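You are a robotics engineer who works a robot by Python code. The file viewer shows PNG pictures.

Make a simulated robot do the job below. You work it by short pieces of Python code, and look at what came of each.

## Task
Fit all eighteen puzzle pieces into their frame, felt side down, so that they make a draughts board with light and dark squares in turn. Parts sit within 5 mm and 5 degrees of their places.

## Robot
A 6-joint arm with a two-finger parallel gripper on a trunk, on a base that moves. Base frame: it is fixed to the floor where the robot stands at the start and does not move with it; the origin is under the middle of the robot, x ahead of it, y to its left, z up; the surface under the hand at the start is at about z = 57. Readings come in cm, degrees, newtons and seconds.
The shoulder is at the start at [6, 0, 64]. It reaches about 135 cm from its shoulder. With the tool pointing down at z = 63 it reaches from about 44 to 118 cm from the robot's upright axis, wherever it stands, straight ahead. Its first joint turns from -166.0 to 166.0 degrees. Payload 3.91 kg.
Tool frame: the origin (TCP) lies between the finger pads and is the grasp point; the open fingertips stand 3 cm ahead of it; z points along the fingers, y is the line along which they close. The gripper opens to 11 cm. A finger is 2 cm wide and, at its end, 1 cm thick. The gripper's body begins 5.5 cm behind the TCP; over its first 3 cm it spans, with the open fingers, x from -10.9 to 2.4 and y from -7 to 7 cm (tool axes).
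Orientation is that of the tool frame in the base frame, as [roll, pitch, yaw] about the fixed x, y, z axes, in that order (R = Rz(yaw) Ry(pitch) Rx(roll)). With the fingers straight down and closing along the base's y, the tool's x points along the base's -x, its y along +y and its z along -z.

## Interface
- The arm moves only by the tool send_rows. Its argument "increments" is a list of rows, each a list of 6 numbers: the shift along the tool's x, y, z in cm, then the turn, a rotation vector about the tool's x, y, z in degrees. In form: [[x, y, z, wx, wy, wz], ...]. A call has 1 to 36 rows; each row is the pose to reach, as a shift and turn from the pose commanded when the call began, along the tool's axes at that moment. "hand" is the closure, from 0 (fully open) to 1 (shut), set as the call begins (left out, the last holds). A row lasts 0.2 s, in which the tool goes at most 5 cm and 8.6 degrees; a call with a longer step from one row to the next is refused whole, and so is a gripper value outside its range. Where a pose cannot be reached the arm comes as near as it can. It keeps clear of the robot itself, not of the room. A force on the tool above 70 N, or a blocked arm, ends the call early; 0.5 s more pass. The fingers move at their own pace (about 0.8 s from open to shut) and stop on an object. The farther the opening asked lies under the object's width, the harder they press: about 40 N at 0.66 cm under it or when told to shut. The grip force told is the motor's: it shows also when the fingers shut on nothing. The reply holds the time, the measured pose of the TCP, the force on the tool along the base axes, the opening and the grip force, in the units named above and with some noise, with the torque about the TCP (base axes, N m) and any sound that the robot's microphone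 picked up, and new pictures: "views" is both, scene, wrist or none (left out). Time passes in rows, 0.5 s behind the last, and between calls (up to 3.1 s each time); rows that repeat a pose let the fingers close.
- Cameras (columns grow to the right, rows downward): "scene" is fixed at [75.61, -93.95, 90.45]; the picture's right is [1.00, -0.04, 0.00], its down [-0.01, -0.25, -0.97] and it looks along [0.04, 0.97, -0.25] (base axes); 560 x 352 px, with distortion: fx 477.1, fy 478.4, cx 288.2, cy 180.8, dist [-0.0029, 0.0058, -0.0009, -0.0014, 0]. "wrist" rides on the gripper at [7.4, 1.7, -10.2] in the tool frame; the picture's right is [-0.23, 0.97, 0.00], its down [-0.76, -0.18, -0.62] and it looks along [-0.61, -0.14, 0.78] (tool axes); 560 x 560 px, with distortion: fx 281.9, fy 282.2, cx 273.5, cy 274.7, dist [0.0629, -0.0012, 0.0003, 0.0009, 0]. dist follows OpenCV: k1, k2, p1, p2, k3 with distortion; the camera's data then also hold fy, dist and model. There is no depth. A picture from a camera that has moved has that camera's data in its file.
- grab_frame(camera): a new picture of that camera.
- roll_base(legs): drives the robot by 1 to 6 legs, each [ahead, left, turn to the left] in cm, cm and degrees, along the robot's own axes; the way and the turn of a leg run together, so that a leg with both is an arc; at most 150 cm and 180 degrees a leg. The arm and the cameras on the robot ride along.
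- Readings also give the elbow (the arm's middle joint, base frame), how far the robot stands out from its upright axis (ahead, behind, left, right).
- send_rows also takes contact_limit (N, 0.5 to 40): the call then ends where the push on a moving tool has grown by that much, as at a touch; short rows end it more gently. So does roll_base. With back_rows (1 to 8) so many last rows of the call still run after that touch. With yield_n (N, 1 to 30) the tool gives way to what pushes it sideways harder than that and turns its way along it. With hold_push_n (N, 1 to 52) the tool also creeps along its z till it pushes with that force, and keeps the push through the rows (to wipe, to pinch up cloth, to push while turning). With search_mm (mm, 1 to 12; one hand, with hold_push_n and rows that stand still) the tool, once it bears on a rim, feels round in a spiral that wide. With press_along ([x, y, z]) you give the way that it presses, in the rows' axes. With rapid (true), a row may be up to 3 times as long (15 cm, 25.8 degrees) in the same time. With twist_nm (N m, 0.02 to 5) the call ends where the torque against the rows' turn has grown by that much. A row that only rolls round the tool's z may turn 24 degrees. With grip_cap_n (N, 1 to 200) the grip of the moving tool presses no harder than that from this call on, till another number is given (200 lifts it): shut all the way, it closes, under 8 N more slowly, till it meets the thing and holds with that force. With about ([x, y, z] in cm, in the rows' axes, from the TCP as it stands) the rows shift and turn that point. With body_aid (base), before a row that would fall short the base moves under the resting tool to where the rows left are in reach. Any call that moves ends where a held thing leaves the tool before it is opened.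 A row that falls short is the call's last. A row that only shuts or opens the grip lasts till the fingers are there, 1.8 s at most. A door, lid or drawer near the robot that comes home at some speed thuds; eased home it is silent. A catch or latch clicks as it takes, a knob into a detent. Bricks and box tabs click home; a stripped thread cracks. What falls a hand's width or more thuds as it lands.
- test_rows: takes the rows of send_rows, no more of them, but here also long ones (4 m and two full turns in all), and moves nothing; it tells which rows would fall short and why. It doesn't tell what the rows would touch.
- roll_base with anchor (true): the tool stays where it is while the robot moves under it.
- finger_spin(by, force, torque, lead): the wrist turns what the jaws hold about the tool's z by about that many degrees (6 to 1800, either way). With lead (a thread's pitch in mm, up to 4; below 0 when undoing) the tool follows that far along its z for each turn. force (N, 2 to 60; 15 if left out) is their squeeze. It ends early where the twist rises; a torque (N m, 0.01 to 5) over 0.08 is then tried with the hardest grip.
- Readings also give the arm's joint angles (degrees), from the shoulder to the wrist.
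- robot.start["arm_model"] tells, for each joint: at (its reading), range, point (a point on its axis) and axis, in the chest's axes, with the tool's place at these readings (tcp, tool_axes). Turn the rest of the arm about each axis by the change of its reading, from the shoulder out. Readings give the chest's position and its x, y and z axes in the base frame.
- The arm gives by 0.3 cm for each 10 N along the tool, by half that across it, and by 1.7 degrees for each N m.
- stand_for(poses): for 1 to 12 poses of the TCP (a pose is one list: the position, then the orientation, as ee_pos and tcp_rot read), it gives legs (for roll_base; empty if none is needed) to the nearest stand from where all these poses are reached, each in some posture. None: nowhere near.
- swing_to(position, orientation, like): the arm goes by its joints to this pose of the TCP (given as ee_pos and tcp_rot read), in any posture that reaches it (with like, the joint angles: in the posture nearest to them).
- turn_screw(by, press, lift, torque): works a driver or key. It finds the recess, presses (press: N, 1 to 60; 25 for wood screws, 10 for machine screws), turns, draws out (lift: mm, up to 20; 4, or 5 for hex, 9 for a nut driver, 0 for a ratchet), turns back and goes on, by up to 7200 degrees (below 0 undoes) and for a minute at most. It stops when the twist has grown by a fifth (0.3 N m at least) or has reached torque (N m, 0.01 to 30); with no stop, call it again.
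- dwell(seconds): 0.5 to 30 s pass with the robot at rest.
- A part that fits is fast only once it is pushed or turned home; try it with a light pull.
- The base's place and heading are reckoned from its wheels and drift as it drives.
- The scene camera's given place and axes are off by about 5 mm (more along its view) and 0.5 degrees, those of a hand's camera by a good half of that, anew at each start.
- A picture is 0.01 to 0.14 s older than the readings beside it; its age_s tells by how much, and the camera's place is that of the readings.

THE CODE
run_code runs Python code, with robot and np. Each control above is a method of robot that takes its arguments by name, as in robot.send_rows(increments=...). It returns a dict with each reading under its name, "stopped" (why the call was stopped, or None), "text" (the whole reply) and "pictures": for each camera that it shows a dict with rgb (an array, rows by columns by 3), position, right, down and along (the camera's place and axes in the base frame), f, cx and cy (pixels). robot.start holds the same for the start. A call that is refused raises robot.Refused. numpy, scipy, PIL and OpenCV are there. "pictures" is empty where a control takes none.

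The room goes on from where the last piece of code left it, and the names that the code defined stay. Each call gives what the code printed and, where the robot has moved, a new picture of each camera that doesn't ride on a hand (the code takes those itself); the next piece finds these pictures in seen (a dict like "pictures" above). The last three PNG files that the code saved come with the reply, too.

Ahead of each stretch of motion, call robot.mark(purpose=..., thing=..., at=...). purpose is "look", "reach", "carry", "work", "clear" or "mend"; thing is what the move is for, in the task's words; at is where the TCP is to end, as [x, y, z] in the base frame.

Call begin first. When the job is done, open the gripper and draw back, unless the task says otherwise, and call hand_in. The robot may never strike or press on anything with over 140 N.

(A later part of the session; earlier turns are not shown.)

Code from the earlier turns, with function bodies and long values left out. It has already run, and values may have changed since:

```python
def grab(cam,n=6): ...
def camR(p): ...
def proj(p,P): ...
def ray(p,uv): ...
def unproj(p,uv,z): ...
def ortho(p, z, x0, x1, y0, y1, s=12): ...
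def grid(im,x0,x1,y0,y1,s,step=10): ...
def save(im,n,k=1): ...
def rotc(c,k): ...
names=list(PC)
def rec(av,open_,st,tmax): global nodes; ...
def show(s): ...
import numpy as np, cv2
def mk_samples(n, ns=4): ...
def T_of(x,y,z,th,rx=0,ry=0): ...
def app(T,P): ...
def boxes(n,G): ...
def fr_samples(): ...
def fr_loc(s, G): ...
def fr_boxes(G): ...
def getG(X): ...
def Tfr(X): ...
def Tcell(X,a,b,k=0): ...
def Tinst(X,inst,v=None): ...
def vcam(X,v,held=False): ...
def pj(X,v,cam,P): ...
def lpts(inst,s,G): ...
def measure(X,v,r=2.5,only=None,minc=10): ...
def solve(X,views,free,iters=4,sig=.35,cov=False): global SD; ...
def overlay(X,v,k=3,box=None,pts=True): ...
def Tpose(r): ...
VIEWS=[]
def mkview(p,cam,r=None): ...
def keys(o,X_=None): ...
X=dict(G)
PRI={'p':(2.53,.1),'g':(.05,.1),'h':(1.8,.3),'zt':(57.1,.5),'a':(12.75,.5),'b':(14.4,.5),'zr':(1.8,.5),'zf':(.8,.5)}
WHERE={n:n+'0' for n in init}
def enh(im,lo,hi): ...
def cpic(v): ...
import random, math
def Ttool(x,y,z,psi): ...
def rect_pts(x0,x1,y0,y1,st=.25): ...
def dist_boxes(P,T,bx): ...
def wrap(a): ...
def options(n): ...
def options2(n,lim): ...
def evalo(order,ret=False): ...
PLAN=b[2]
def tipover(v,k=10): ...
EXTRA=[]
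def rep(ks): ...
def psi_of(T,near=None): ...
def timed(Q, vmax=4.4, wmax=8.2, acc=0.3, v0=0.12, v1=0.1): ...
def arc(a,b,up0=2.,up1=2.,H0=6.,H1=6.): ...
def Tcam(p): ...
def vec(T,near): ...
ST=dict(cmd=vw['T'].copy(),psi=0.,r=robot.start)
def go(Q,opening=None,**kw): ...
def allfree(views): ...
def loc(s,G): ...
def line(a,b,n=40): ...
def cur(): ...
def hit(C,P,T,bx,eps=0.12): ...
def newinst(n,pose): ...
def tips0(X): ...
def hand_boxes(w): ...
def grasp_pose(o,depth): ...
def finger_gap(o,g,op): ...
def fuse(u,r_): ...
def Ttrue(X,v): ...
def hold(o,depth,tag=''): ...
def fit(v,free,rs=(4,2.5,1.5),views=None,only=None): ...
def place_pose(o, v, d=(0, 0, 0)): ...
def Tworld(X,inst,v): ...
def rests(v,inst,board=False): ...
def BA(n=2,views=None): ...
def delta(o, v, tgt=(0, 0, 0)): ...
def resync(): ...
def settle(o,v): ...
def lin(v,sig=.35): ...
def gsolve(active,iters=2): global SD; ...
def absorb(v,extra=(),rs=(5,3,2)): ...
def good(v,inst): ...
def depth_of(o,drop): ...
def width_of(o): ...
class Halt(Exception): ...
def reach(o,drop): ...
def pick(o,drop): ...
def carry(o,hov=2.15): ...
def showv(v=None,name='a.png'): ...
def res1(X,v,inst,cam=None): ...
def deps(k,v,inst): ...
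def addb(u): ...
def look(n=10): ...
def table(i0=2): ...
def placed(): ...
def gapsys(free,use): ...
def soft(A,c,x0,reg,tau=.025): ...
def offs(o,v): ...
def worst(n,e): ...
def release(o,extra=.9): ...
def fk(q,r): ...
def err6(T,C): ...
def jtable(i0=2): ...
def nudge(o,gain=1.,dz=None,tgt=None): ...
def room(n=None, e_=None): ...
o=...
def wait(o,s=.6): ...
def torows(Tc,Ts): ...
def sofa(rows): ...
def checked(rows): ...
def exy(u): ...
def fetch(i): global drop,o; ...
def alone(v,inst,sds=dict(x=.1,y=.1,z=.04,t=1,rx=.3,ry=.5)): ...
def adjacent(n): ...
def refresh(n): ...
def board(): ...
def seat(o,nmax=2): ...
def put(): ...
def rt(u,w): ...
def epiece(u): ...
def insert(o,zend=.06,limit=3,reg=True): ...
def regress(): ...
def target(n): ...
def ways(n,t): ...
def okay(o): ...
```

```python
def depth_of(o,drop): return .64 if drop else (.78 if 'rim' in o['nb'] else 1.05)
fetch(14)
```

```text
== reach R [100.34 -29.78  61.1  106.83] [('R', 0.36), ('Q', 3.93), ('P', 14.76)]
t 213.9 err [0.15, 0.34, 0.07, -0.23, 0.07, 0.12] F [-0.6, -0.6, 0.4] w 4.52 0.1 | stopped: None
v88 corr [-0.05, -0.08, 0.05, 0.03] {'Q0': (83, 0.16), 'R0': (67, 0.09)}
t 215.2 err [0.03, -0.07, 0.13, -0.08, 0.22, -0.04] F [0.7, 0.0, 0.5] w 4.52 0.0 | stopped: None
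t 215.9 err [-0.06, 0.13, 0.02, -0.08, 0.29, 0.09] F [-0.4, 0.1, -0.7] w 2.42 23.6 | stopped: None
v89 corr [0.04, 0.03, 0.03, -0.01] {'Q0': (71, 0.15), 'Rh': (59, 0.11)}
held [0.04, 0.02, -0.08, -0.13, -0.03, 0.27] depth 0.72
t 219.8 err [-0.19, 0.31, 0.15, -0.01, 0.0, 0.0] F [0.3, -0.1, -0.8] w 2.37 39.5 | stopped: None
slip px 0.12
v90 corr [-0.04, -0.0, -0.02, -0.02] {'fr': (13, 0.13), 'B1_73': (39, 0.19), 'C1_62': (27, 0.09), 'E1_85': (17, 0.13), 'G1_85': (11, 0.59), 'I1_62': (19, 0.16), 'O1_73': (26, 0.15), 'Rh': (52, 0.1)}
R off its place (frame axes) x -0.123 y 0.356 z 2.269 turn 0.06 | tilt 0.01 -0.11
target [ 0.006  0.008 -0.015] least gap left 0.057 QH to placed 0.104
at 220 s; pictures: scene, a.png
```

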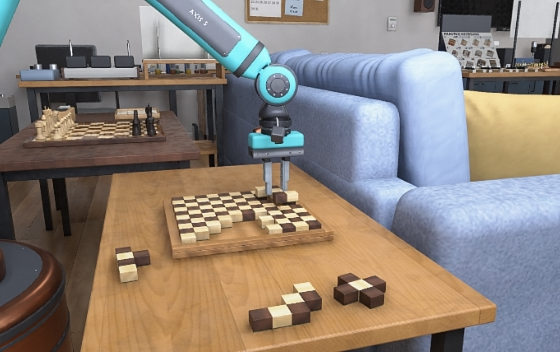

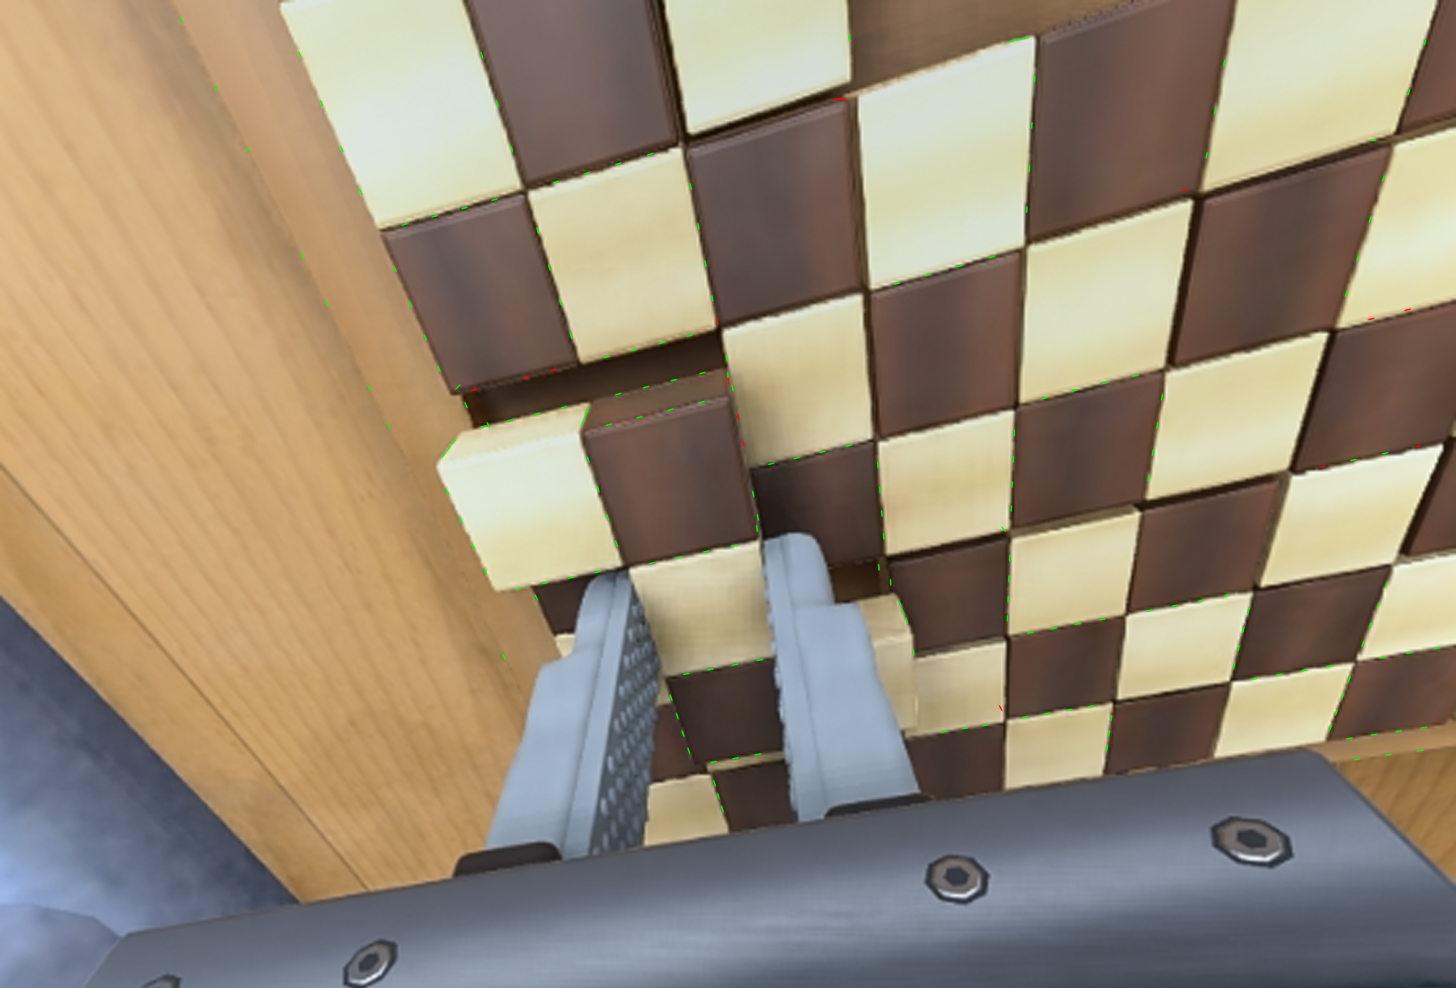

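```python
def relook(o):
    p=robot.grab_frame(camera='wrist')['pictures']['wrist']; u=ST['v']
    if np.abs(p['position']-u['Traw'][:3,3]).max()<1e-6: print('no time has passed'); return
    v=look()
    for k in 'xyz': PRI[v['id']+'.'+k]=(0,.25)
    absorb(v); ST['v']=v; delta(o,v)
relook(o); print(epiece(ST['v']))
```

```text
no time has passed
[-0.1809842   0.33672539]
at 220 s; pictures: none, as the robot has not moved
```

```python
def insert(o,zend=.06,limit=3,reg=True):
    n=o['n']; t,_=target(n); ST['tgt']=t; d=delta(o,ST['v'],t); c0=cur(); hi=WHERE[n]; z0=-d[2]; H=X['h']
    if reg: rg=regress(); d[:3]+=rg; print('regress',rg.round(3))
    t1,t2,nbr,rim=ways(n,t); top=max(z0-.15,H+.2)
    W=[(top,t1)]+([(H+.25,t1)] if top>H+.4 else [])+[(H+.06,t1),(H-.1,t1),(H-.28,t1),(H-.5,(t1+t2)/2)]
    if zend<.5: W+=([(.95,t2),(.74,t2),(.42,t2)] if rim else [(.8,t),(.42,t)])+[(zend+.08,t),(zend,t)]
    else: W+=[(zend+.15,t2),(zend,t2)]
    rows=np.array([c0+d+np.r_[Tfr(X)[:2,:2]@(tt-t)[:2],z_,0] for z_,tt in W])
    r=go(rows,contact_limit=limit)
    if r['stopped']:
        ST['cmd']=Ttool(*rows[np.abs(rows[:,2]-r['ee_pos'][2]).argmin()]); resync()
    v=look(); measure(X,v,3,[hi]); print('slip px',np.median(np.abs(res1(X,v,hi))).round(2))
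    absorb(v); ST['v']=v; delta(o,v,t); e_,z=offs(o,v); print('worst corner error %.3f'%worst(n,e_-t),room(n,e_)); return worst(n,e_-t),z
dp=depth_of(o,True)-X[WHERE['R']+'.z']; refresh('R'); print(dp)
e,z=insert(o,zend=dp+.08); showv()
```

```text
0.718677473792033
target [ 0.006  0.008 -0.015] least gap left 0.057 QH to placed 0.104
R off its place (frame axes) x -0.123 y 0.356 z 2.269 turn 0.06 | tilt 0.01 -0.11
arm error now [-0.18  0.34] mean [-0.    0.09] of 12
regress [-0.156  0.171 -0.042]
way in: top [ 0.024  0.029 -0.015] gap 0.111 rim [ 0.002  0.028 -0.015] gap 0.108
t 221.7 err [-0.17, 0.15, 0.24, 0.07, 0.0, 0.0] F [0.7, -0.1, 0.1] w 2.37 39.1 | stopped: None
slip px 0.12
v91 corr [0.14, -0.06, -0.03, 0.02] {'fr': (11, 0.27), 'B1_91': (32, 0.23), 'C1_62': (22, 0.13), 'E1_85': (25, 0.16), 'I1_91': (13, 0.15), 'O1_91': (20, 0.11), 'Rh': (45, 0.1)}
R off its place (frame axes) x 0.085 y -0.033 z 0.805 turn 0.10 | tilt 0.02 -0.15
worst corner error 0.086 (1.0, '')
at 222 s; pictures: scene, a.png
```

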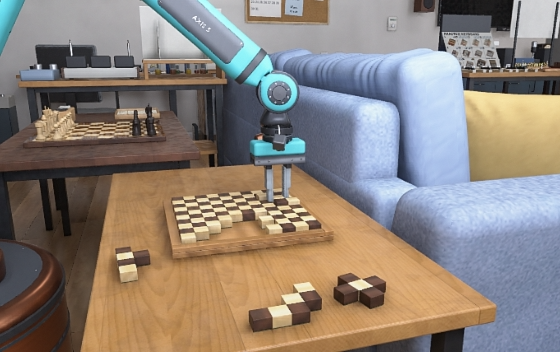

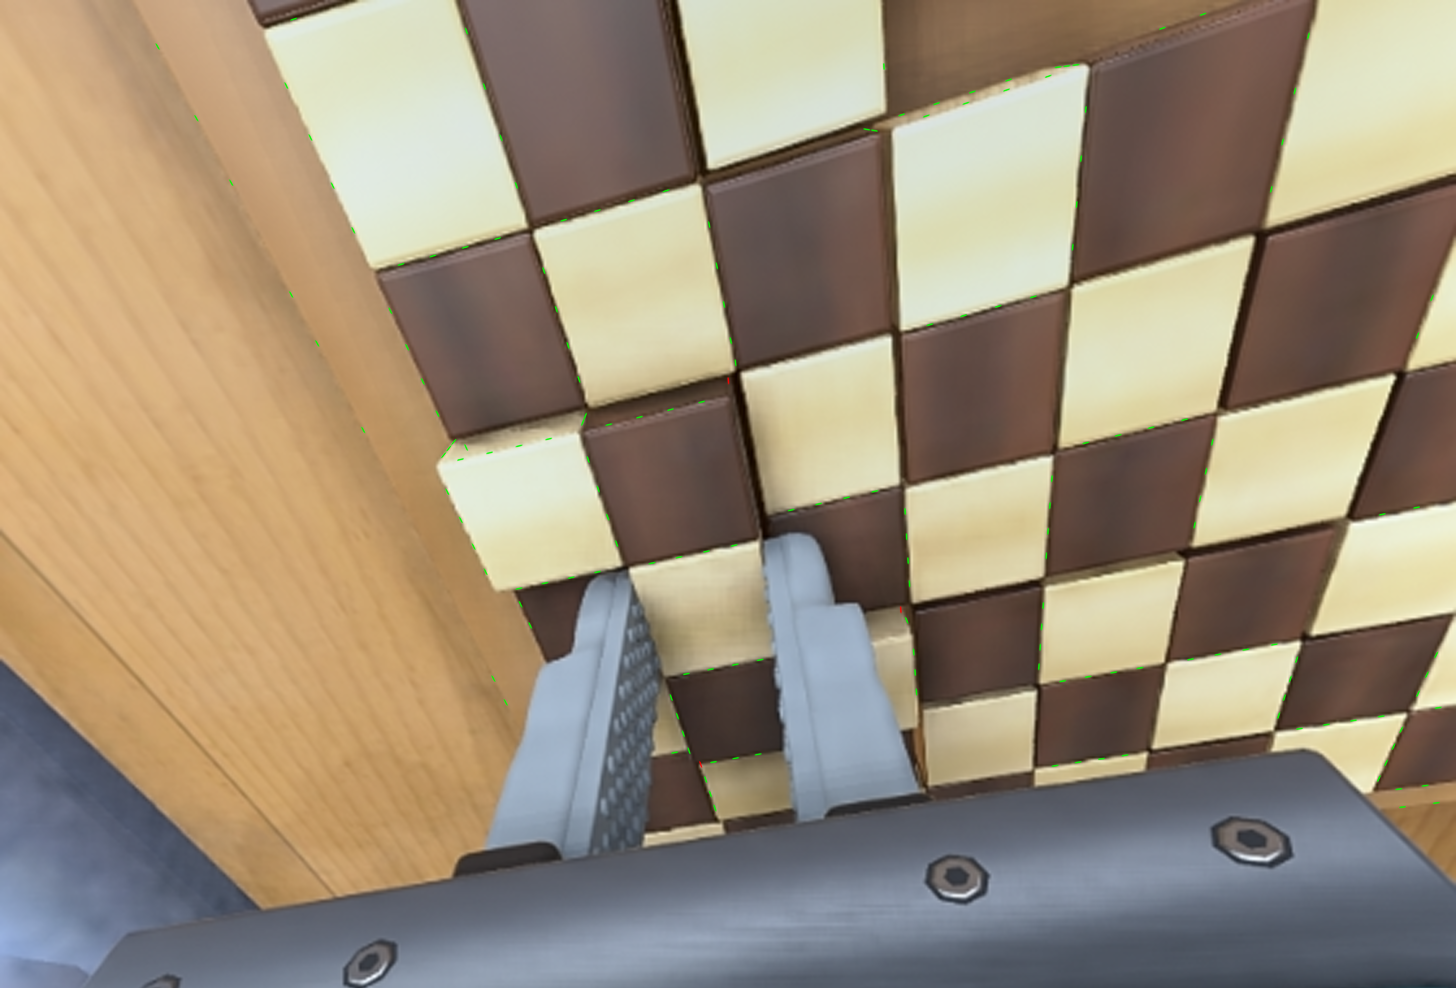

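```python
def flat(v,inst):
    add={inst+'.z':.5,inst+'.rx':3,inst+'.ry':3}; ks=keys(inst); X0={k:X[k] for k in ks}; M0=dict(v['M']); E0=EXTRA[:]; sd0=SD; EXTRA[:]=[]
    for k,sd in add.items(): X[k]=0.; PRI[k]=(0,sd)
    for r_ in (4,2.5,1.5):
        measure(X,v,r_,[inst]); m=v['M'][inst]; v['M']={inst:m}; s=solve(X,[v],keys(inst),3,max(.35,.3*r_))
    out={k.split('.')[1]:(round(float(X[k]),2),round(float(SD[k]),2)) for k in add}
    for k in add: del X[k],PRI[k]
    X.update(X0); v['M']=M0; EXTRA[:]=E0; globals()['SD']=sd0; return out,s
nudge(o,1.,dz=-.03,tgt=np.array([-.025,0.,.1]))
e_,z=offs(o,ST['v'])
if e_[0]<.05:
    try: release(o)
    finally: showv(); board()
    print(flat(ST['v'],'R1'))
```

```text
R off its place (frame axes) x 0.085 y -0.033 z 0.805 turn 0.10 | tilt 0.02 -0.15
t 222.2 err [-0.06, 0.17, 0.22, 0.06, 0.03, -0.1] F [0.8, -1.2, 0.1] w 2.37 39.3 | stopped: None
slip px 0.13
v92 corr [0.1, -0.04, -0.01, 0.02] {'fr': (10, 0.13), 'B1_91': (32, 0.21), 'C1_62': (23, 0.14), 'E1_85': (25, 0.14), 'I1_91': (13, 0.16), 'O1_91': (20, 0.13), 'Rh': (46, 0.09)}
R off its place (frame axes) x -0.005 y 0.015 z 0.796 turn 0.12 | tilt 0.06 -0.13
worst corner error 0.021
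t 223.9 err [0.08, 0.02, 0.11, 0.06, 0.0, 0.0] F [-0.2, 0.5, 0.5] w 3.36 0.1 | stopped: None
v93 corr [-0.06, 0.01, 0.02, 0.04] {'fr': (20, 0.17), 'A1_91': (17, 0.09), 'B1_91': (37, 0.16), 'C1_62': (32, 0.07), 'E1_85': (23, 0.2), 'G1_85': (15, 0.12), 'I1_91': (22, 0.1), 'N1_80': (18, 0.18), 'O1_91': (18, 0.83), 'R1': (26, 0.08)}
R held at [-0.006  0.017  0.116] lies at [ 0.049  0.028 -0.353]
{'A': [0.07, 0.13, 0.06], 'B': [-0.0, -0.03, 0.02], 'C': [0.04, -0.02, 0.4], 'D': [-0.03, 0.0, -0.31], 'E': [-0.03, -0.03, -0.01], 'F': [-0.08, -0.04, -0.08], 'G': [-0.05, -0.0, -0.46], 'H': [-0.05, -0.06, 0.38], 'I': [-0.0, 0.0, -0.21], 'J': [0.03, 0.01, -0.16], 'K': [-0.06, 0.01, -0.16], 'M': [0.04, -0.03, 0.44], 'N': [-0.05, 0.03, -0.4], 'O': [-0.01, -0.1, -0.01], 'R': [0.05, 0.03, -0.35]} fr [70.152, -0.093, 14.743]
({'z': (0.0, 0.12), 'rx': (-0.09, 1.49), 'ry': (0.43, 1.81)}, (27, 0.12157906974851024))
at 224 s; pictures: scene, a.png
```

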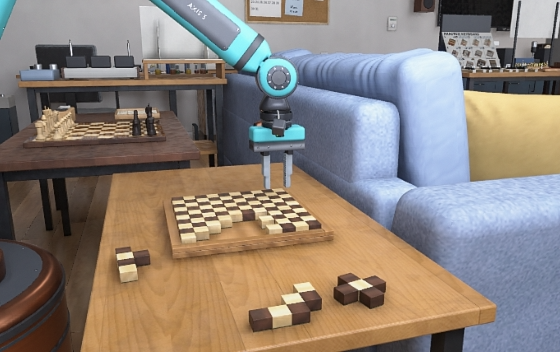

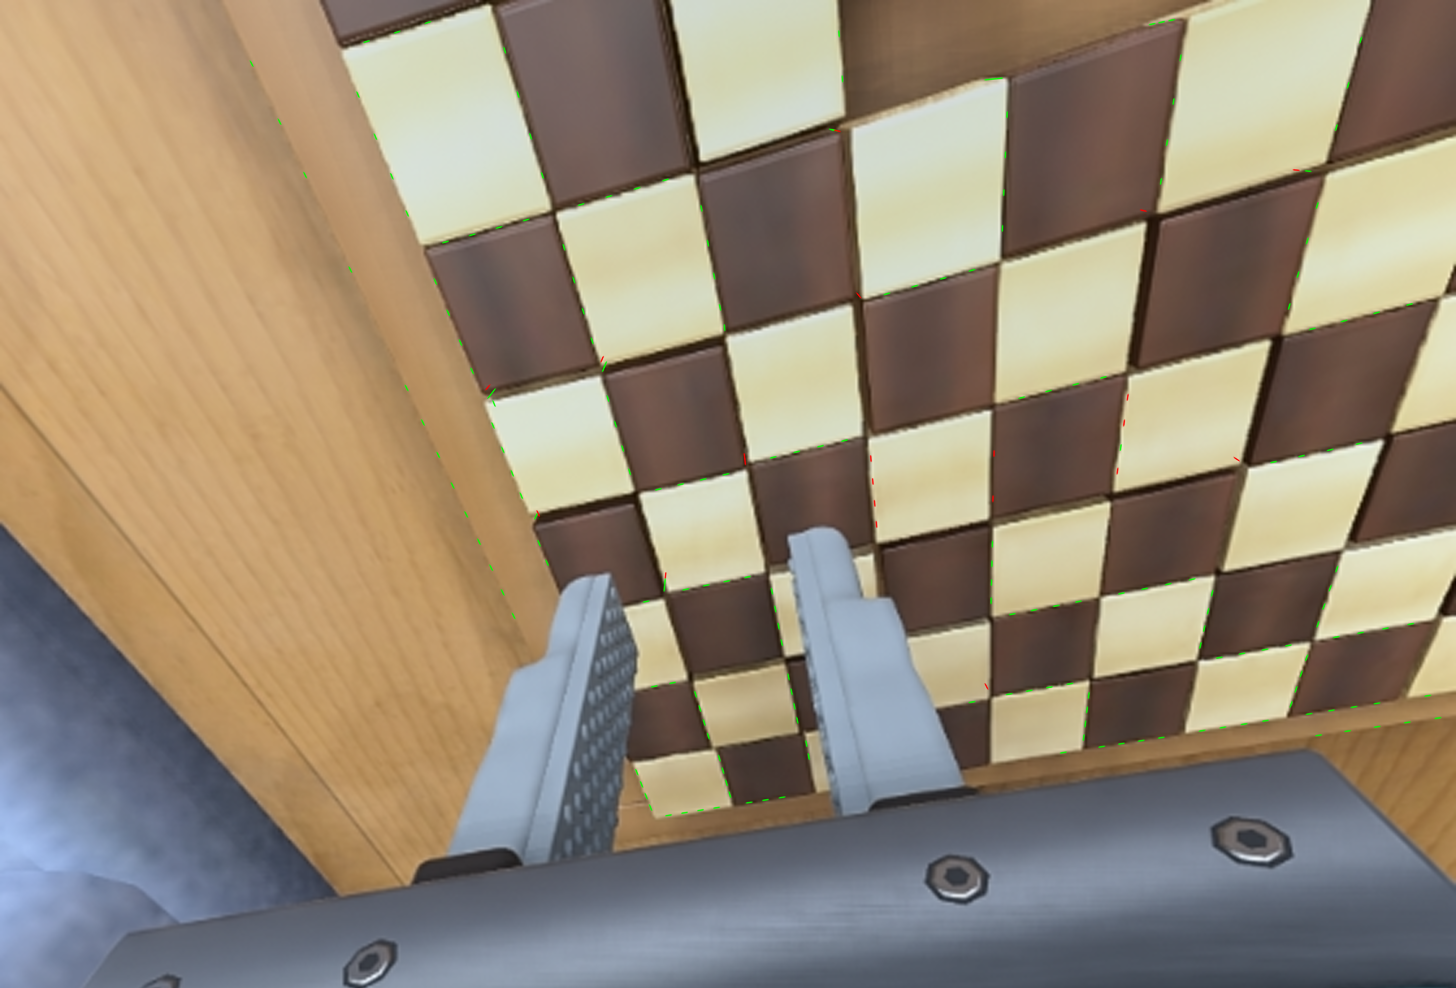

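```python
def flipped(o,ps0,ps1):
    q=dict(o); q['rel']=o['rel']+180; q['ps0']=ps0; q['ps1']=ps1; return q
for i in (15,16,17): print(PLAN[i][0]['n'],PLAN[i][0]['ps0'],PLAN[i][0]['ps1'],PLAN[i][0]['nb'])
L_,Q_,P_=[PLAN[i][0] for i in (15,16,17)]
PLAN[15]=(flipped(L_,L_['ps0']-180,L_['ps1']+180),False); PLAN[16]=(flipped(Q_,Q_['ps0']+180,Q_['ps1']+180),False); PLAN[17]=(flipped(P_,P_['ps0']+180,P_['ps1']-180),True)
# O was dragged a little: give it a new pose from the last picture
v=ST['v']; old=WHERE['O']; WHERE['O']='O1_x'
for k in 'xyt': X['O1_x.'+k]=X[old+'.'+k]; PRI['O1_x.'+k]=(X[old+'.'+k],.1 if k!='t' else .6)
v['objs']=['fr']+list(WHERE.values()); absorb(v,['O1_x']); board()
fetch(15); showv(name='c.png'); put(); print(room())
```

```text
L 110.37205015906362 -165.41973834663526 ['rim', 'P']
Q -152.4967983144352 -165.41973834663528 ['rim', 'P']
P -165.251463689891 14.580261653364655 ['E', 'Q']
v93 corr [-0.05, 0.01, 0.01, 0.04] {'fr': (20, 0.15), 'A1_91': (17, 0.11), 'B1_91': (36, 0.13), 'C1_62': (32, 0.09), 'E1_85': (23, 0.13), 'G1_85': (15, 0.11), 'I1_91': (22, 0.11), 'N1_80': (18, 0.22), 'O1_x': (20, 0.09), 'R1': (26, 0.07)}
{'A': [0.07, 0.13, 0.05], 'B': [-0.0, -0.03, 0.02], 'C': [0.04, -0.02, 0.39], 'D': [-0.03, 0.0, -0.31], 'E': [-0.03, -0.03, -0.01], 'F': [-0.08, -0.04, -0.08], 'G': [-0.05, 0.0, -0.47], 'H': [-0.05, -0.06, 0.38], 'I': [-0.0, 0.0, -0.21], 'J': [0.03, 0.01, -0.16], 'K': [-0.06, 0.01, -0.16], 'M': [0.04, -0.03, 0.44], 'N': [-0.05, 0.03, -0.4], 'O': [0.06, -0.09, -0.05], 'R': [0.05, 0.03, -0.38]} fr [70.152, -0.093, 14.743]
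== reach L [ 53.12 -22.42  60.96 -69.34] [('L', 0.36), ('fr', 4.32), ('K', 6.64)]
t 229.7 err [-0.12, -0.04, -0.0, -0.06, 0.13, -0.06] F [-0.2, 0.7, -0.3] w 4.5 0.0 | stopped: None
v94 corr [-0.04, -0.05, 0.06, 0.01] {'fr': (22, 0.18), 'K1': (13, 0.37), 'L0': (59, 0.18)}
t 231.1 err [0.0, -0.06, -0.11, -0.12, 0.13, -0.06] F [-0.3, 0.5, 0.2] w 4.5 0.1 | stopped: None
t 231.7 err [-0.03, -0.03, -0.12, -0.12, 0.19, 0.07] F [-0.2, -1.1, -0.5] w 2.43 25.3 | stopped: None
v95 corr [0.0, 0.04, 0.03, 0.01] {'fr': (15, 0.12), 'Lh': (51, 0.18)}
held [0.01, 0.02, -0.15, 0.01, -0.01, -0.19] depth 0.93
t 235.4 err [0.06, 0.08, -0.05, 0.05, 0.22, -0.05] F [-1.0, 0.1, -1.3] w 2.37 39.0 | stopped: None
slip px 0.43
v96 corr [-0.03, -0.0, 0.04, 0.02] {'fr': (16, 0.13), 'E1_85': (57, 0.15), 'G1_85': (10, 0.1), 'H1_67': (12, 0.6), 'K1': (43, 0.17), 'Lh': (52, 0.22), 'O1_x': (12, 0.05), 'P0': (26, 0.32), 'Q0': (11, 0.32)}
L off its place (frame axes) x 0.043 y 0.036 z 2.110 turn 0.06 | tilt 0.07 -0.31
target [-0.086 -0.028 -0.189] least gap left 0.059 QH to placed 0.064
target [-0.086 -0.028 -0.189] least gap left 0.059 QH to placed 0.064
L off its place (frame axes) x 0.043 y 0.036 z 2.110 turn 0.06 | tilt 0.07 -0.31
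arm error now [0.02 0.06] mean [-0.01  0.1 ] of 12
regress [ 0.019 -0.033 -0.128]
way in: top [ 0.034 -0.113 -0.189] gap 0.214 rim [ 0.019  0.025 -0.189] gap 0.117
t 238.1 err [-0.01, 0.07, 0.27, -0.0, 0.19, 0.05] F [-1.2, 2.2, -0.7] w 2.37 39.1 | stopped: stopped in row 10: the force on the tool changed by as much as was asked; the commanded pose now lies on the row's line, as far along as the tool got
slip px 0.3
v97 corr [0.01, -0.02, 0.01, -0.02] {'fr': (20, 0.16), 'E1_85': (43, 0.15), 'K1_97': (30, 0.14), 'Lh': (31, 0.16), 'P0': (21, 0.25)}
L off its place (frame axes) x -0.114 y -0.041 z 0.241 turn -0.41 | tilt 0.16 -0.26
worst corner error 0.035 (0.124, 'LP')
t 239.9 err [-0.02, 0.01, 0.11, -0.0, 0.17, 0.15] F [-1.0, 0.1, -0.6] w 3.37 0.1 | stopped: None
v98 corr [-0.1, -0.01, -0.06, -0.01] {'fr': (20, 0.12), 'E1_85': (62, 0.16), 'G1_85': (14, 0.1), 'H1_67': (12, 0.53), 'K1_97': (31, 0.1), 'L1': (46, 0.11), 'M1_34': (17, 0.43), 'O1_x': (14, 0.07), 'P0': (36, 0.17), 'Q0': (14, 0.2)}
L held at [-0.119 -0.044 -0.406] lies at [-0.098 -0.074 -0.094]
{'A': [0.07, 0.13, 0.04], 'B': [-0.0, -0.03, 0.01], 'C': [0.04, -0.01, 0.37], 'D': [-0.02, 0.0, -0.28], 'E': [-0.03, -0.03, -0.01], 'F': [-0.08, -0.04, -0.08], 'G': [-0.05, 0.01, -0.63], 'H': [-0.05, -0.06, 0.38], 'I': [-0.0, 0.01, -0.22], 'J': [0.03, 0.01, -0.16], 'K': [-0.06, 0.02, -0.11], 'L': [-0.1, -0.07, -0.09], 'M': [0.03, -0.03, 0.44], 'N': [-0.05, 0.03, -0.41], 'O': [0.06, -0.08, -0.06], 'R': [0.05, 0.03, -0.43]} fr [70.155, -0.092, 14.752]
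(0.061, 'QH')
at 240 s; pictures: scene, c.png, a.png
```

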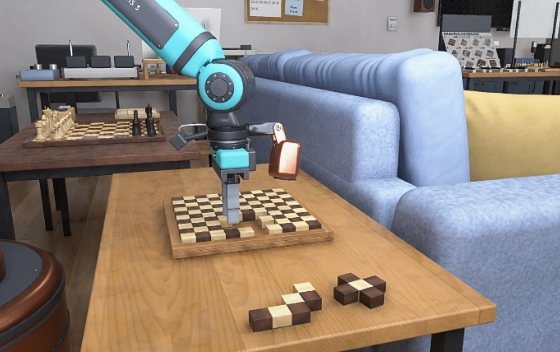

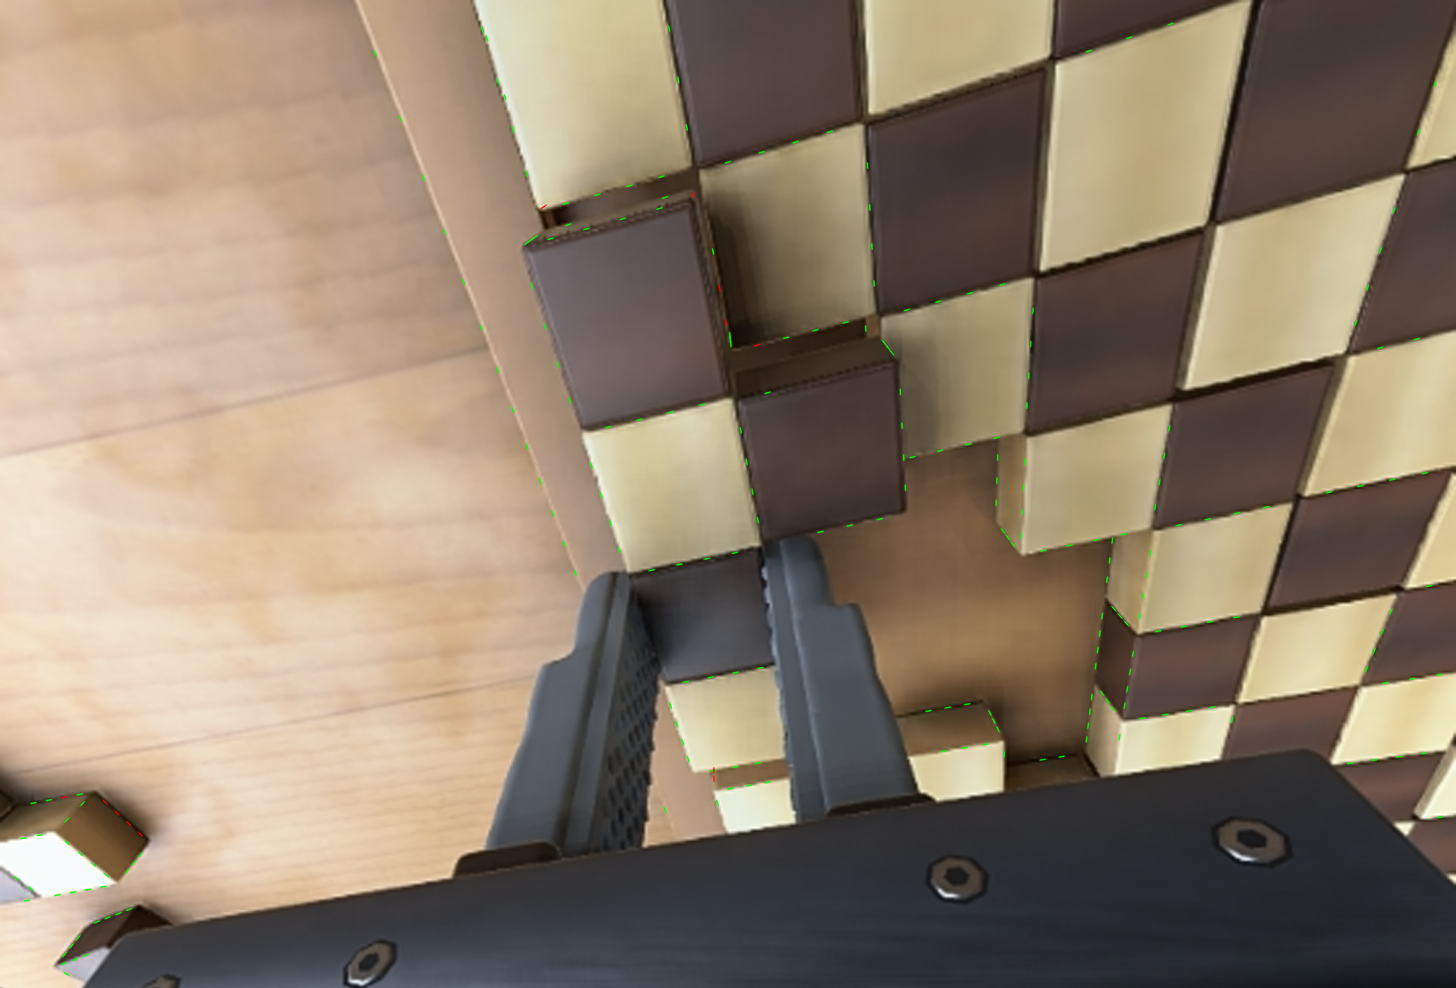

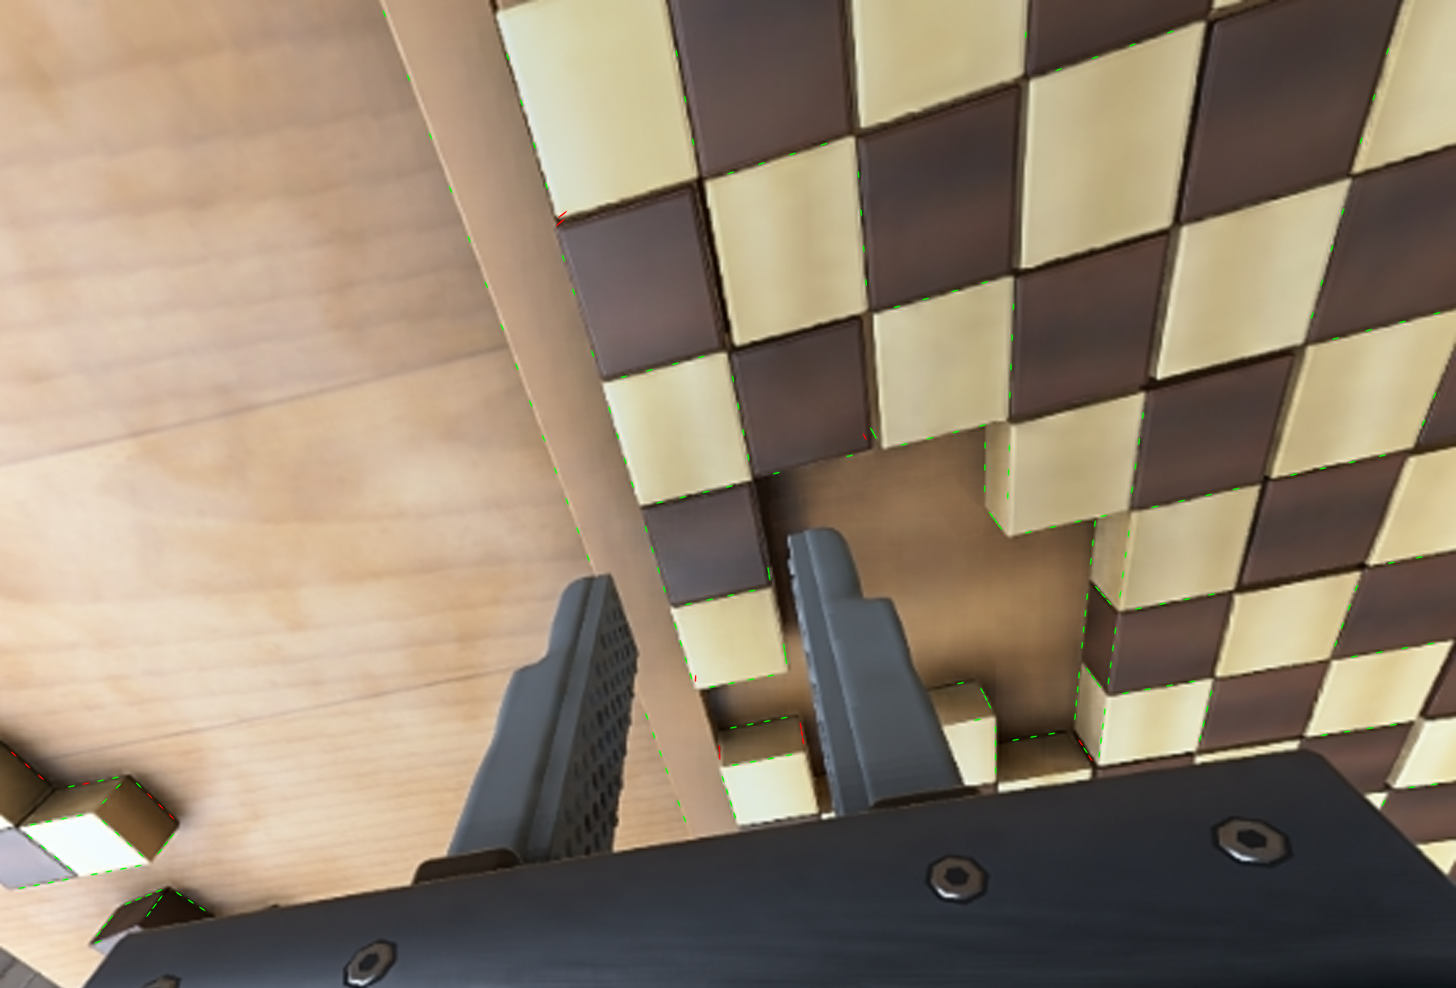

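```python
def depth_of(o,drop): return .62 if drop else (.72 if 'rim' in o['nb'] else 1.05)
fetch(16); t,_=target('Q'); ways('Q',t); regress(); board()
```

```text
== reach Q [ 89.15 -31.69  61.02  27.6 ] [('Q', 1.0), ('P', 5.04), ('fr', 14.61)]
t 242.4 err [0.04, 0.09, 0.11, -0.1, 0.17, 0.32] F [0.7, -0.8, -0.3] w 9.69 0.0 | stopped: None
v99 corr [0.02, -0.03, 0.07, 0.03] {'P0': (19, 0.25), 'Q0': (79, 0.16)}
t 243.7 err [0.11, -0.07, -0.05, -0.19, 0.17, 0.32] F [0.0, -0.2, 0.1] w 9.69 0.0 | stopped: None
t 244.2 err [0.08, -0.02, -0.04, -0.09, 0.31, 0.27] F [0.9, 0.3, 1.0] w 7.63 25.7 | stopped: None
v100 corr [-0.02, 0.06, 0.05, -0.01] {'P0': (15, 0.07), 'Qh': (68, 0.17)}
held [0.02, 0.02, -0.16, -0.16, 0.27, -0.08] depth 0.88
t 246.8 err [-0.05, 0.13, 0.28, -0.09, 0.03, -0.1] F [0.1, -0.6, 0.2] w 7.59 39.3 | stopped: None
slip px 0.2
v101 corr [-0.05, -0.06, -0.05, -0.02] {'fr': (15, 0.14), 'E1_85': (52, 0.16), 'H1_67': (19, 0.1), 'L1': (38, 0.16), 'M1_34': (17, 0.12), 'O1_x': (19, 0.07), 'Qh': (56, 0.13), 'R1': (9, 0.08)}
Q off its place (frame axes) x -0.083 y 0.049 z 2.351 turn -0.10 | tilt 0.19 -0.33
target [-0.01  -0.058  0.117] least gap left 0.082 PH to placed 0.050
target [-0.01  -0.058  0.117] least gap left 0.082 PH to placed 0.050
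way in: top [-0.077 -0.066  0.117] gap 0.078 rim [-0.076 -0.034  0.117] gap 0.074
arm error now [-0.1   0.02] mean [-0.05  0.01] of 5
{'A': [0.07, 0.14, 0.05], 'B': [-0.0, -0.03, 0.01], 'C': [0.04, -0.01, 0.37], 'D': [-0.02, 0.0, -0.27], 'E': [-0.03, -0.02, -0.02], 'F': [-0.08, -0.04, -0.08], 'G': [-0.05, 0.01, -0.62], 'H': [-0.05, -0.06, 0.38], 'I': [-0.0, 0.01, -0.22], 'J': [0.03, 0.01, -0.16], 'K': [-0.06, 0.02, -0.11], 'L': [-0.1, -0.07, -0.01], 'M': [0.04, -0.03, 0.44], 'N': [-0.05, 0.03, -0.41], 'O': [0.05, -0.08, -0.04], 'R': [0.05, 0.03, -0.42]} fr [70.155, -0.091, 14.754]
at 247 s; pictures: scene, a.png
```

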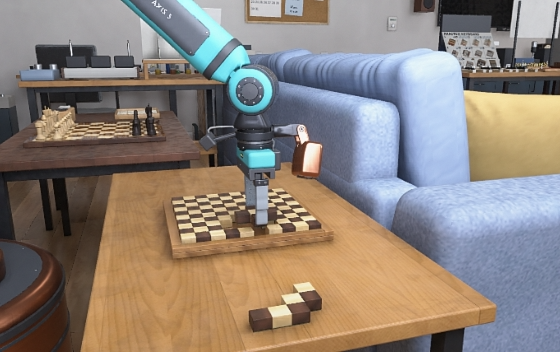

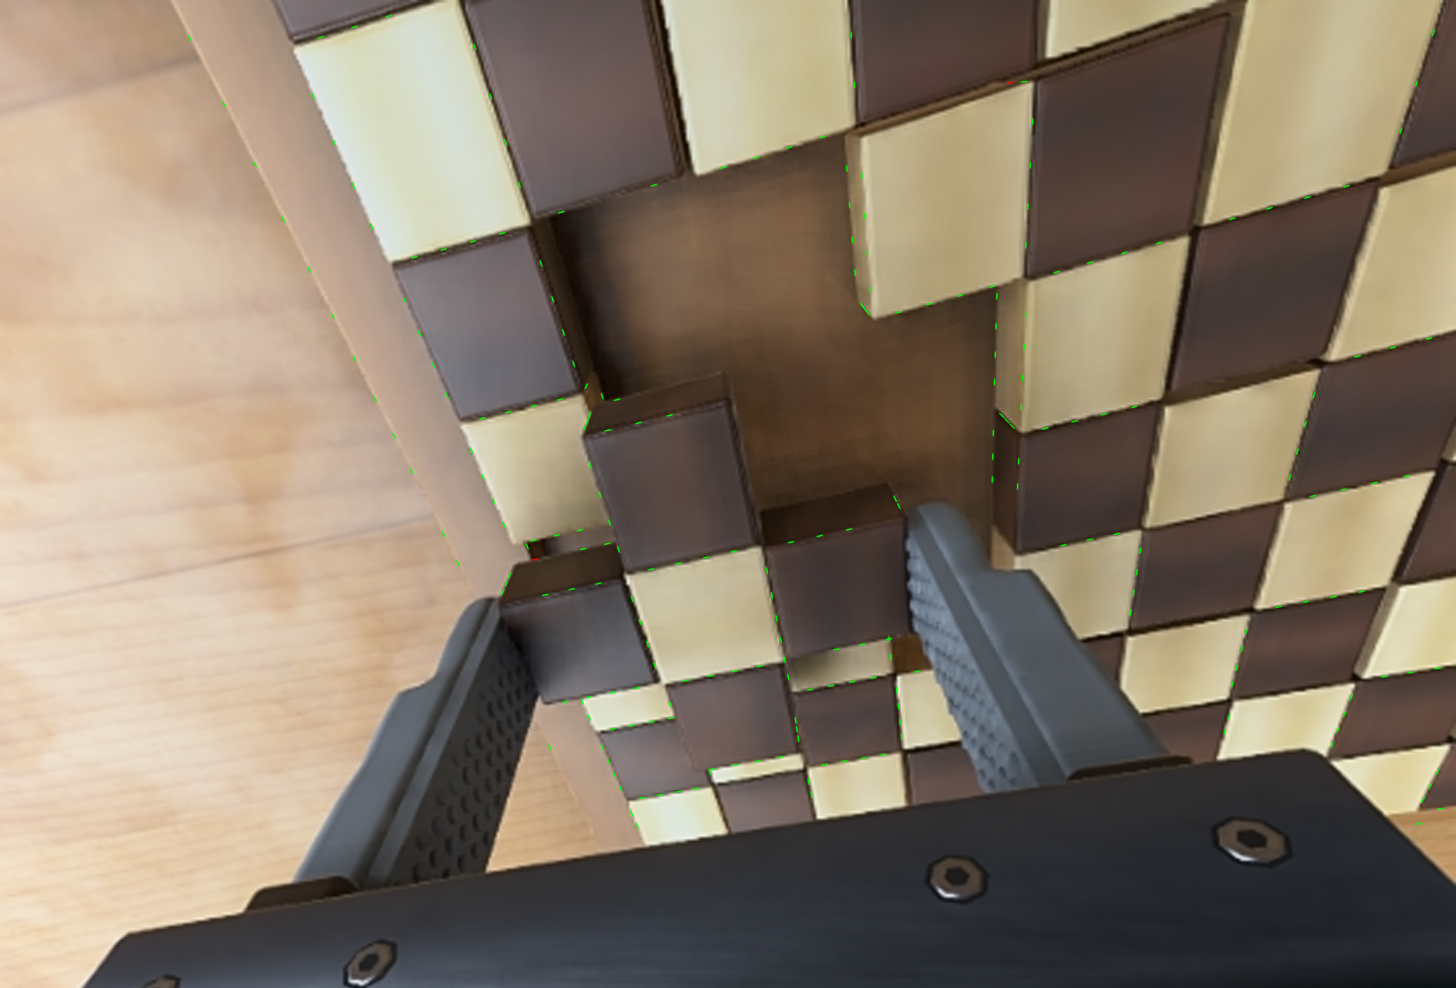

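```python
def seat(o,nmax=2,zend=.06):
    refresh(o['n']); e,z=insert(o,zend)
    if z>.35: raise Halt('not down')
    for i in range(nmax):
        if okay(o): return
        nudge(o,.9,dz=min(0,zend+.03-z)); z=offs(o,ST['v'])[1]; print(room(o['n'],offs(o,ST['v'])[0]))
    if not okay(o): raise Halt('not accurate yet')
try:
    seat(o,zend=.13); showv(name='b.png'); release(o)
finally: showv(); board()
print(room())
```

```text
target [-0.01  -0.058  0.117] least gap left 0.082 PH to placed 0.050
Q off its place (frame axes) x -0.083 y 0.049 z 2.351 turn -0.10 | tilt 0.19 -0.33
arm error now [-0.1   0.02] mean [-0.05  0.01] of 5
regress [-0.039  0.011  0.019]
way in: top [-0.077 -0.066  0.117] gap 0.078 rim [-0.076 -0.034  0.117] gap 0.074
t 249.2 err [-0.11, -0.04, 0.79, 0.19, 0.12, -0.07] F [-1.2, 0.5, 0.8] w 7.59 39.1 | stopped: stopped in row 10: the force on the tool changed by as much as was asked; the commanded pose now lies on the row's line, as far along as the tool got
slip px 0.21
v102 corr [-0.06, 0.02, -0.02, -0.02] {'fr': (12, 0.06), 'E1_85': (53, 0.12), 'H1_102': (12, 0.15), 'L1_102': (33, 0.18), 'M1_102': (16, 0.13), 'O1_x': (14, 0.06), 'Qh': (51, 0.13)}
Q off its place (frame axes) x -0.107 y -0.081 z 0.707 turn 0.42 | tilt 0.19 -0.23
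worst corner error 0.118 (0.053, 'PQ')
{'A': [0.07, 0.14, 0.05], 'B': [-0.0, -0.03, 0.01], 'C': [0.04, -0.01, 0.37], 'D': [-0.02, 0.0, -0.27], 'E': [-0.03, -0.02, -0.02], 'F': [-0.08, -0.04, -0.08], 'G': [-0.06, 0.01, -0.61], 'H': [-0.05, -0.06, 0.35], 'I': [-0.0, 0.01, -0.22], 'J': [0.03, 0.01, -0.16], 'K': [-0.06, 0.02, -0.11], 'L': [-0.1, -0.08, 0.06], 'M': [0.04, -0.03, 0.45], 'N': [-0.05, 0.03, -0.41], 'O': [0.05, -0.08, -0.05], 'R': [0.05, 0.03, -0.42]} fr [70.156, -0.092, 14.755]
Traceback (most recent call last):
  File "code64", line 10, in <module>
    seat(o,zend=.13); showv(name='b.png'); release(o)
    ~~~~^^^^^^^^^^^^
  File "code64", line 4, in seat
    if z>.35: raise Halt('not down')
              ^^^^^^^^^^^^^^^^^^^^^^
Halt: not down
at 249 s; pictures: scene, a.png
```

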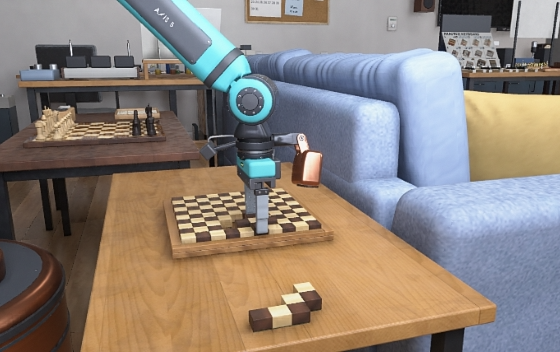

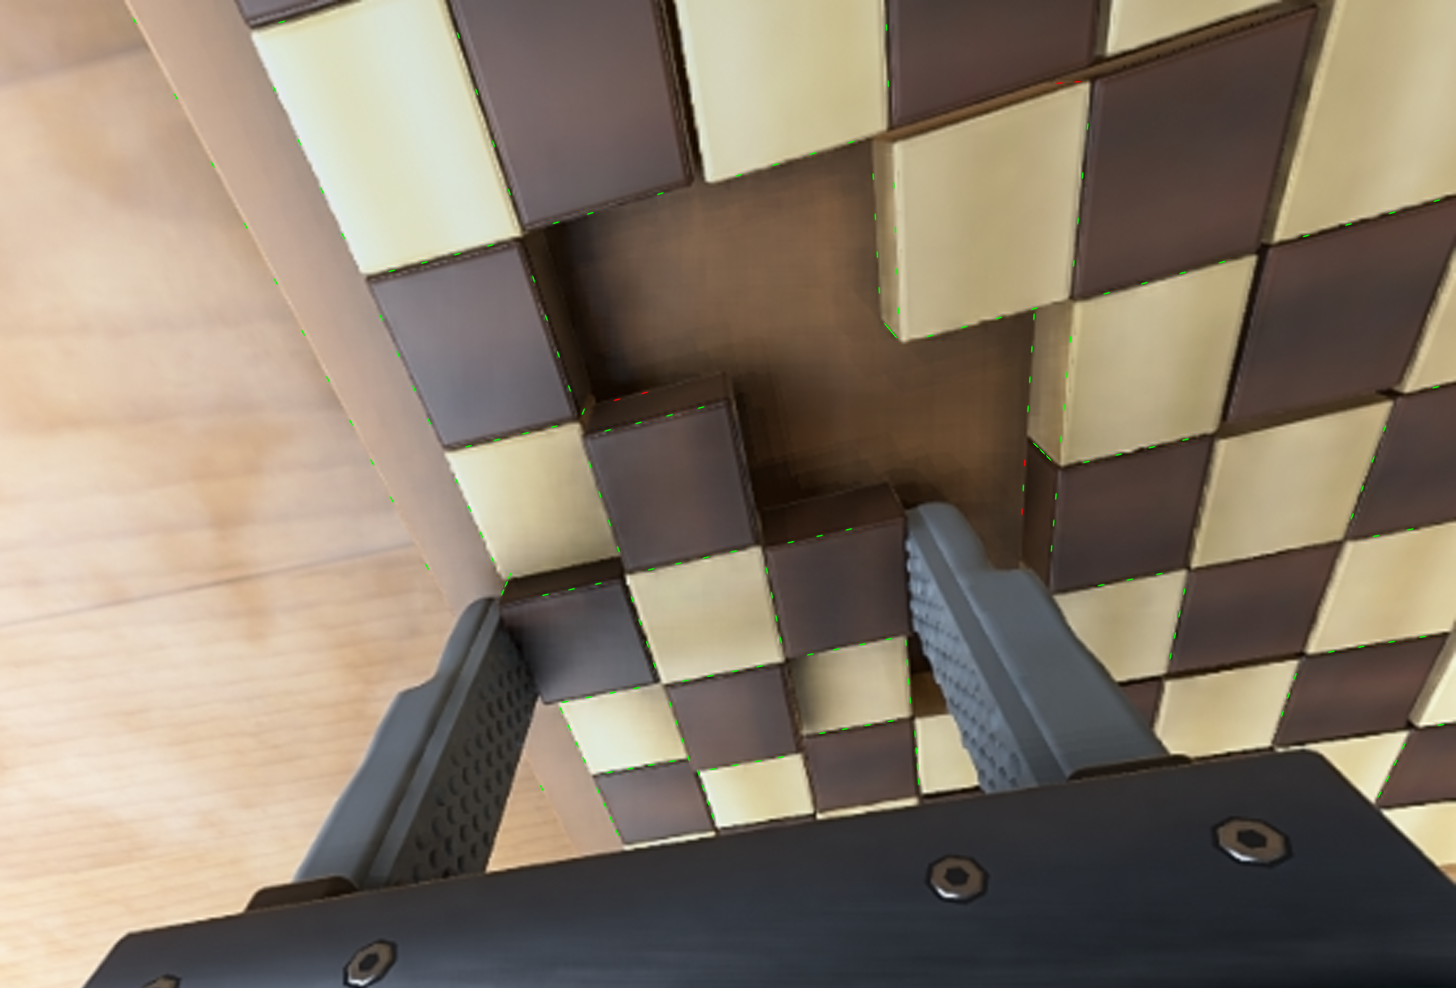

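```python
robot.mark(purpose='mend',thing='puzzle piece Q',at=place_pose(o,ST['v'])[:3].round(1).tolist())
t=np.array([0.0,-.04,.12]); ST['tgt']=t; d=delta(o,ST['v'],t); c0=cur()
W=[(.86,(-.04,.03)),(.72,(-.04,.03)),(.5,(-.03,.02)),(.26,(0,-.02)),(.11,(0,-.04))]
rows=np.array([c0+d+np.r_[Tfr(X)[:2,:2]@(np.array(tt)-t[:2]),z_,0] for z_,tt in W])
r=go(rows,contact_limit=4)
if r['stopped']: ST['cmd']=Ttool(*rows[np.abs(rows[:,2]-r['ee_pos'][2]).argmin()]); resync()
refresh('Q'); v=look(); absorb(v); ST['v']=v; delta(o,v,t); e_,z=offs(o,v); print(room('Q',e_),room('Q',t)); board()
if z<.35 and okay(o):
    release(o); board(); print(room())
showv()
```

```text
Q off its place (frame axes) x -0.107 y -0.081 z 0.707 turn 0.42 | tilt 0.19 -0.23
t 250.5 err [-0.34, 0.06, -0.02, -0.01, 0.1, 0.03] F [-0.2, 0.0, 0.4] w 7.59 38.9 | stopped: None
v103 corr [0.08, -0.07, 0.01, -0.02] {'fr': (11, 0.04), 'E1_85': (48, 0.14), 'L1_103': (34, 0.22), 'M1_103': (12, 0.08), 'O1_x': (11, 0.08), 'Qh': (25, 0.13)}
Q off its place (frame axes) x -0.156 y 0.029 z 0.124 turn -0.04 | tilt 0.10 -0.19
(0.05, 'PQ') (0.11, 'QP')
{'A': [0.07, 0.14, 0.05], 'B': [-0.0, -0.02, 0.01], 'C': [0.04, -0.01, 0.37], 'D': [-0.03, 0.0, -0.27], 'E': [-0.03, -0.02, -0.01], 'F': [-0.08, -0.04, -0.08], 'G': [-0.06, 0.01, -0.61], 'H': [-0.03, -0.06, 0.33], 'I': [-0.0, 0.01, -0.22], 'J': [0.03, 0.01, -0.16], 'K': [-0.06, 0.02, -0.11], 'L': [-0.14, -0.07, 0.02], 'M': [0.04, -0.03, 0.44], 'N': [-0.05, 0.03, -0.41], 'O': [0.05, -0.08, -0.05], 'R': [0.05, 0.03, -0.42]} fr [70.155, -0.091, 14.754]
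at 251 s; pictures: scene, a.png
```

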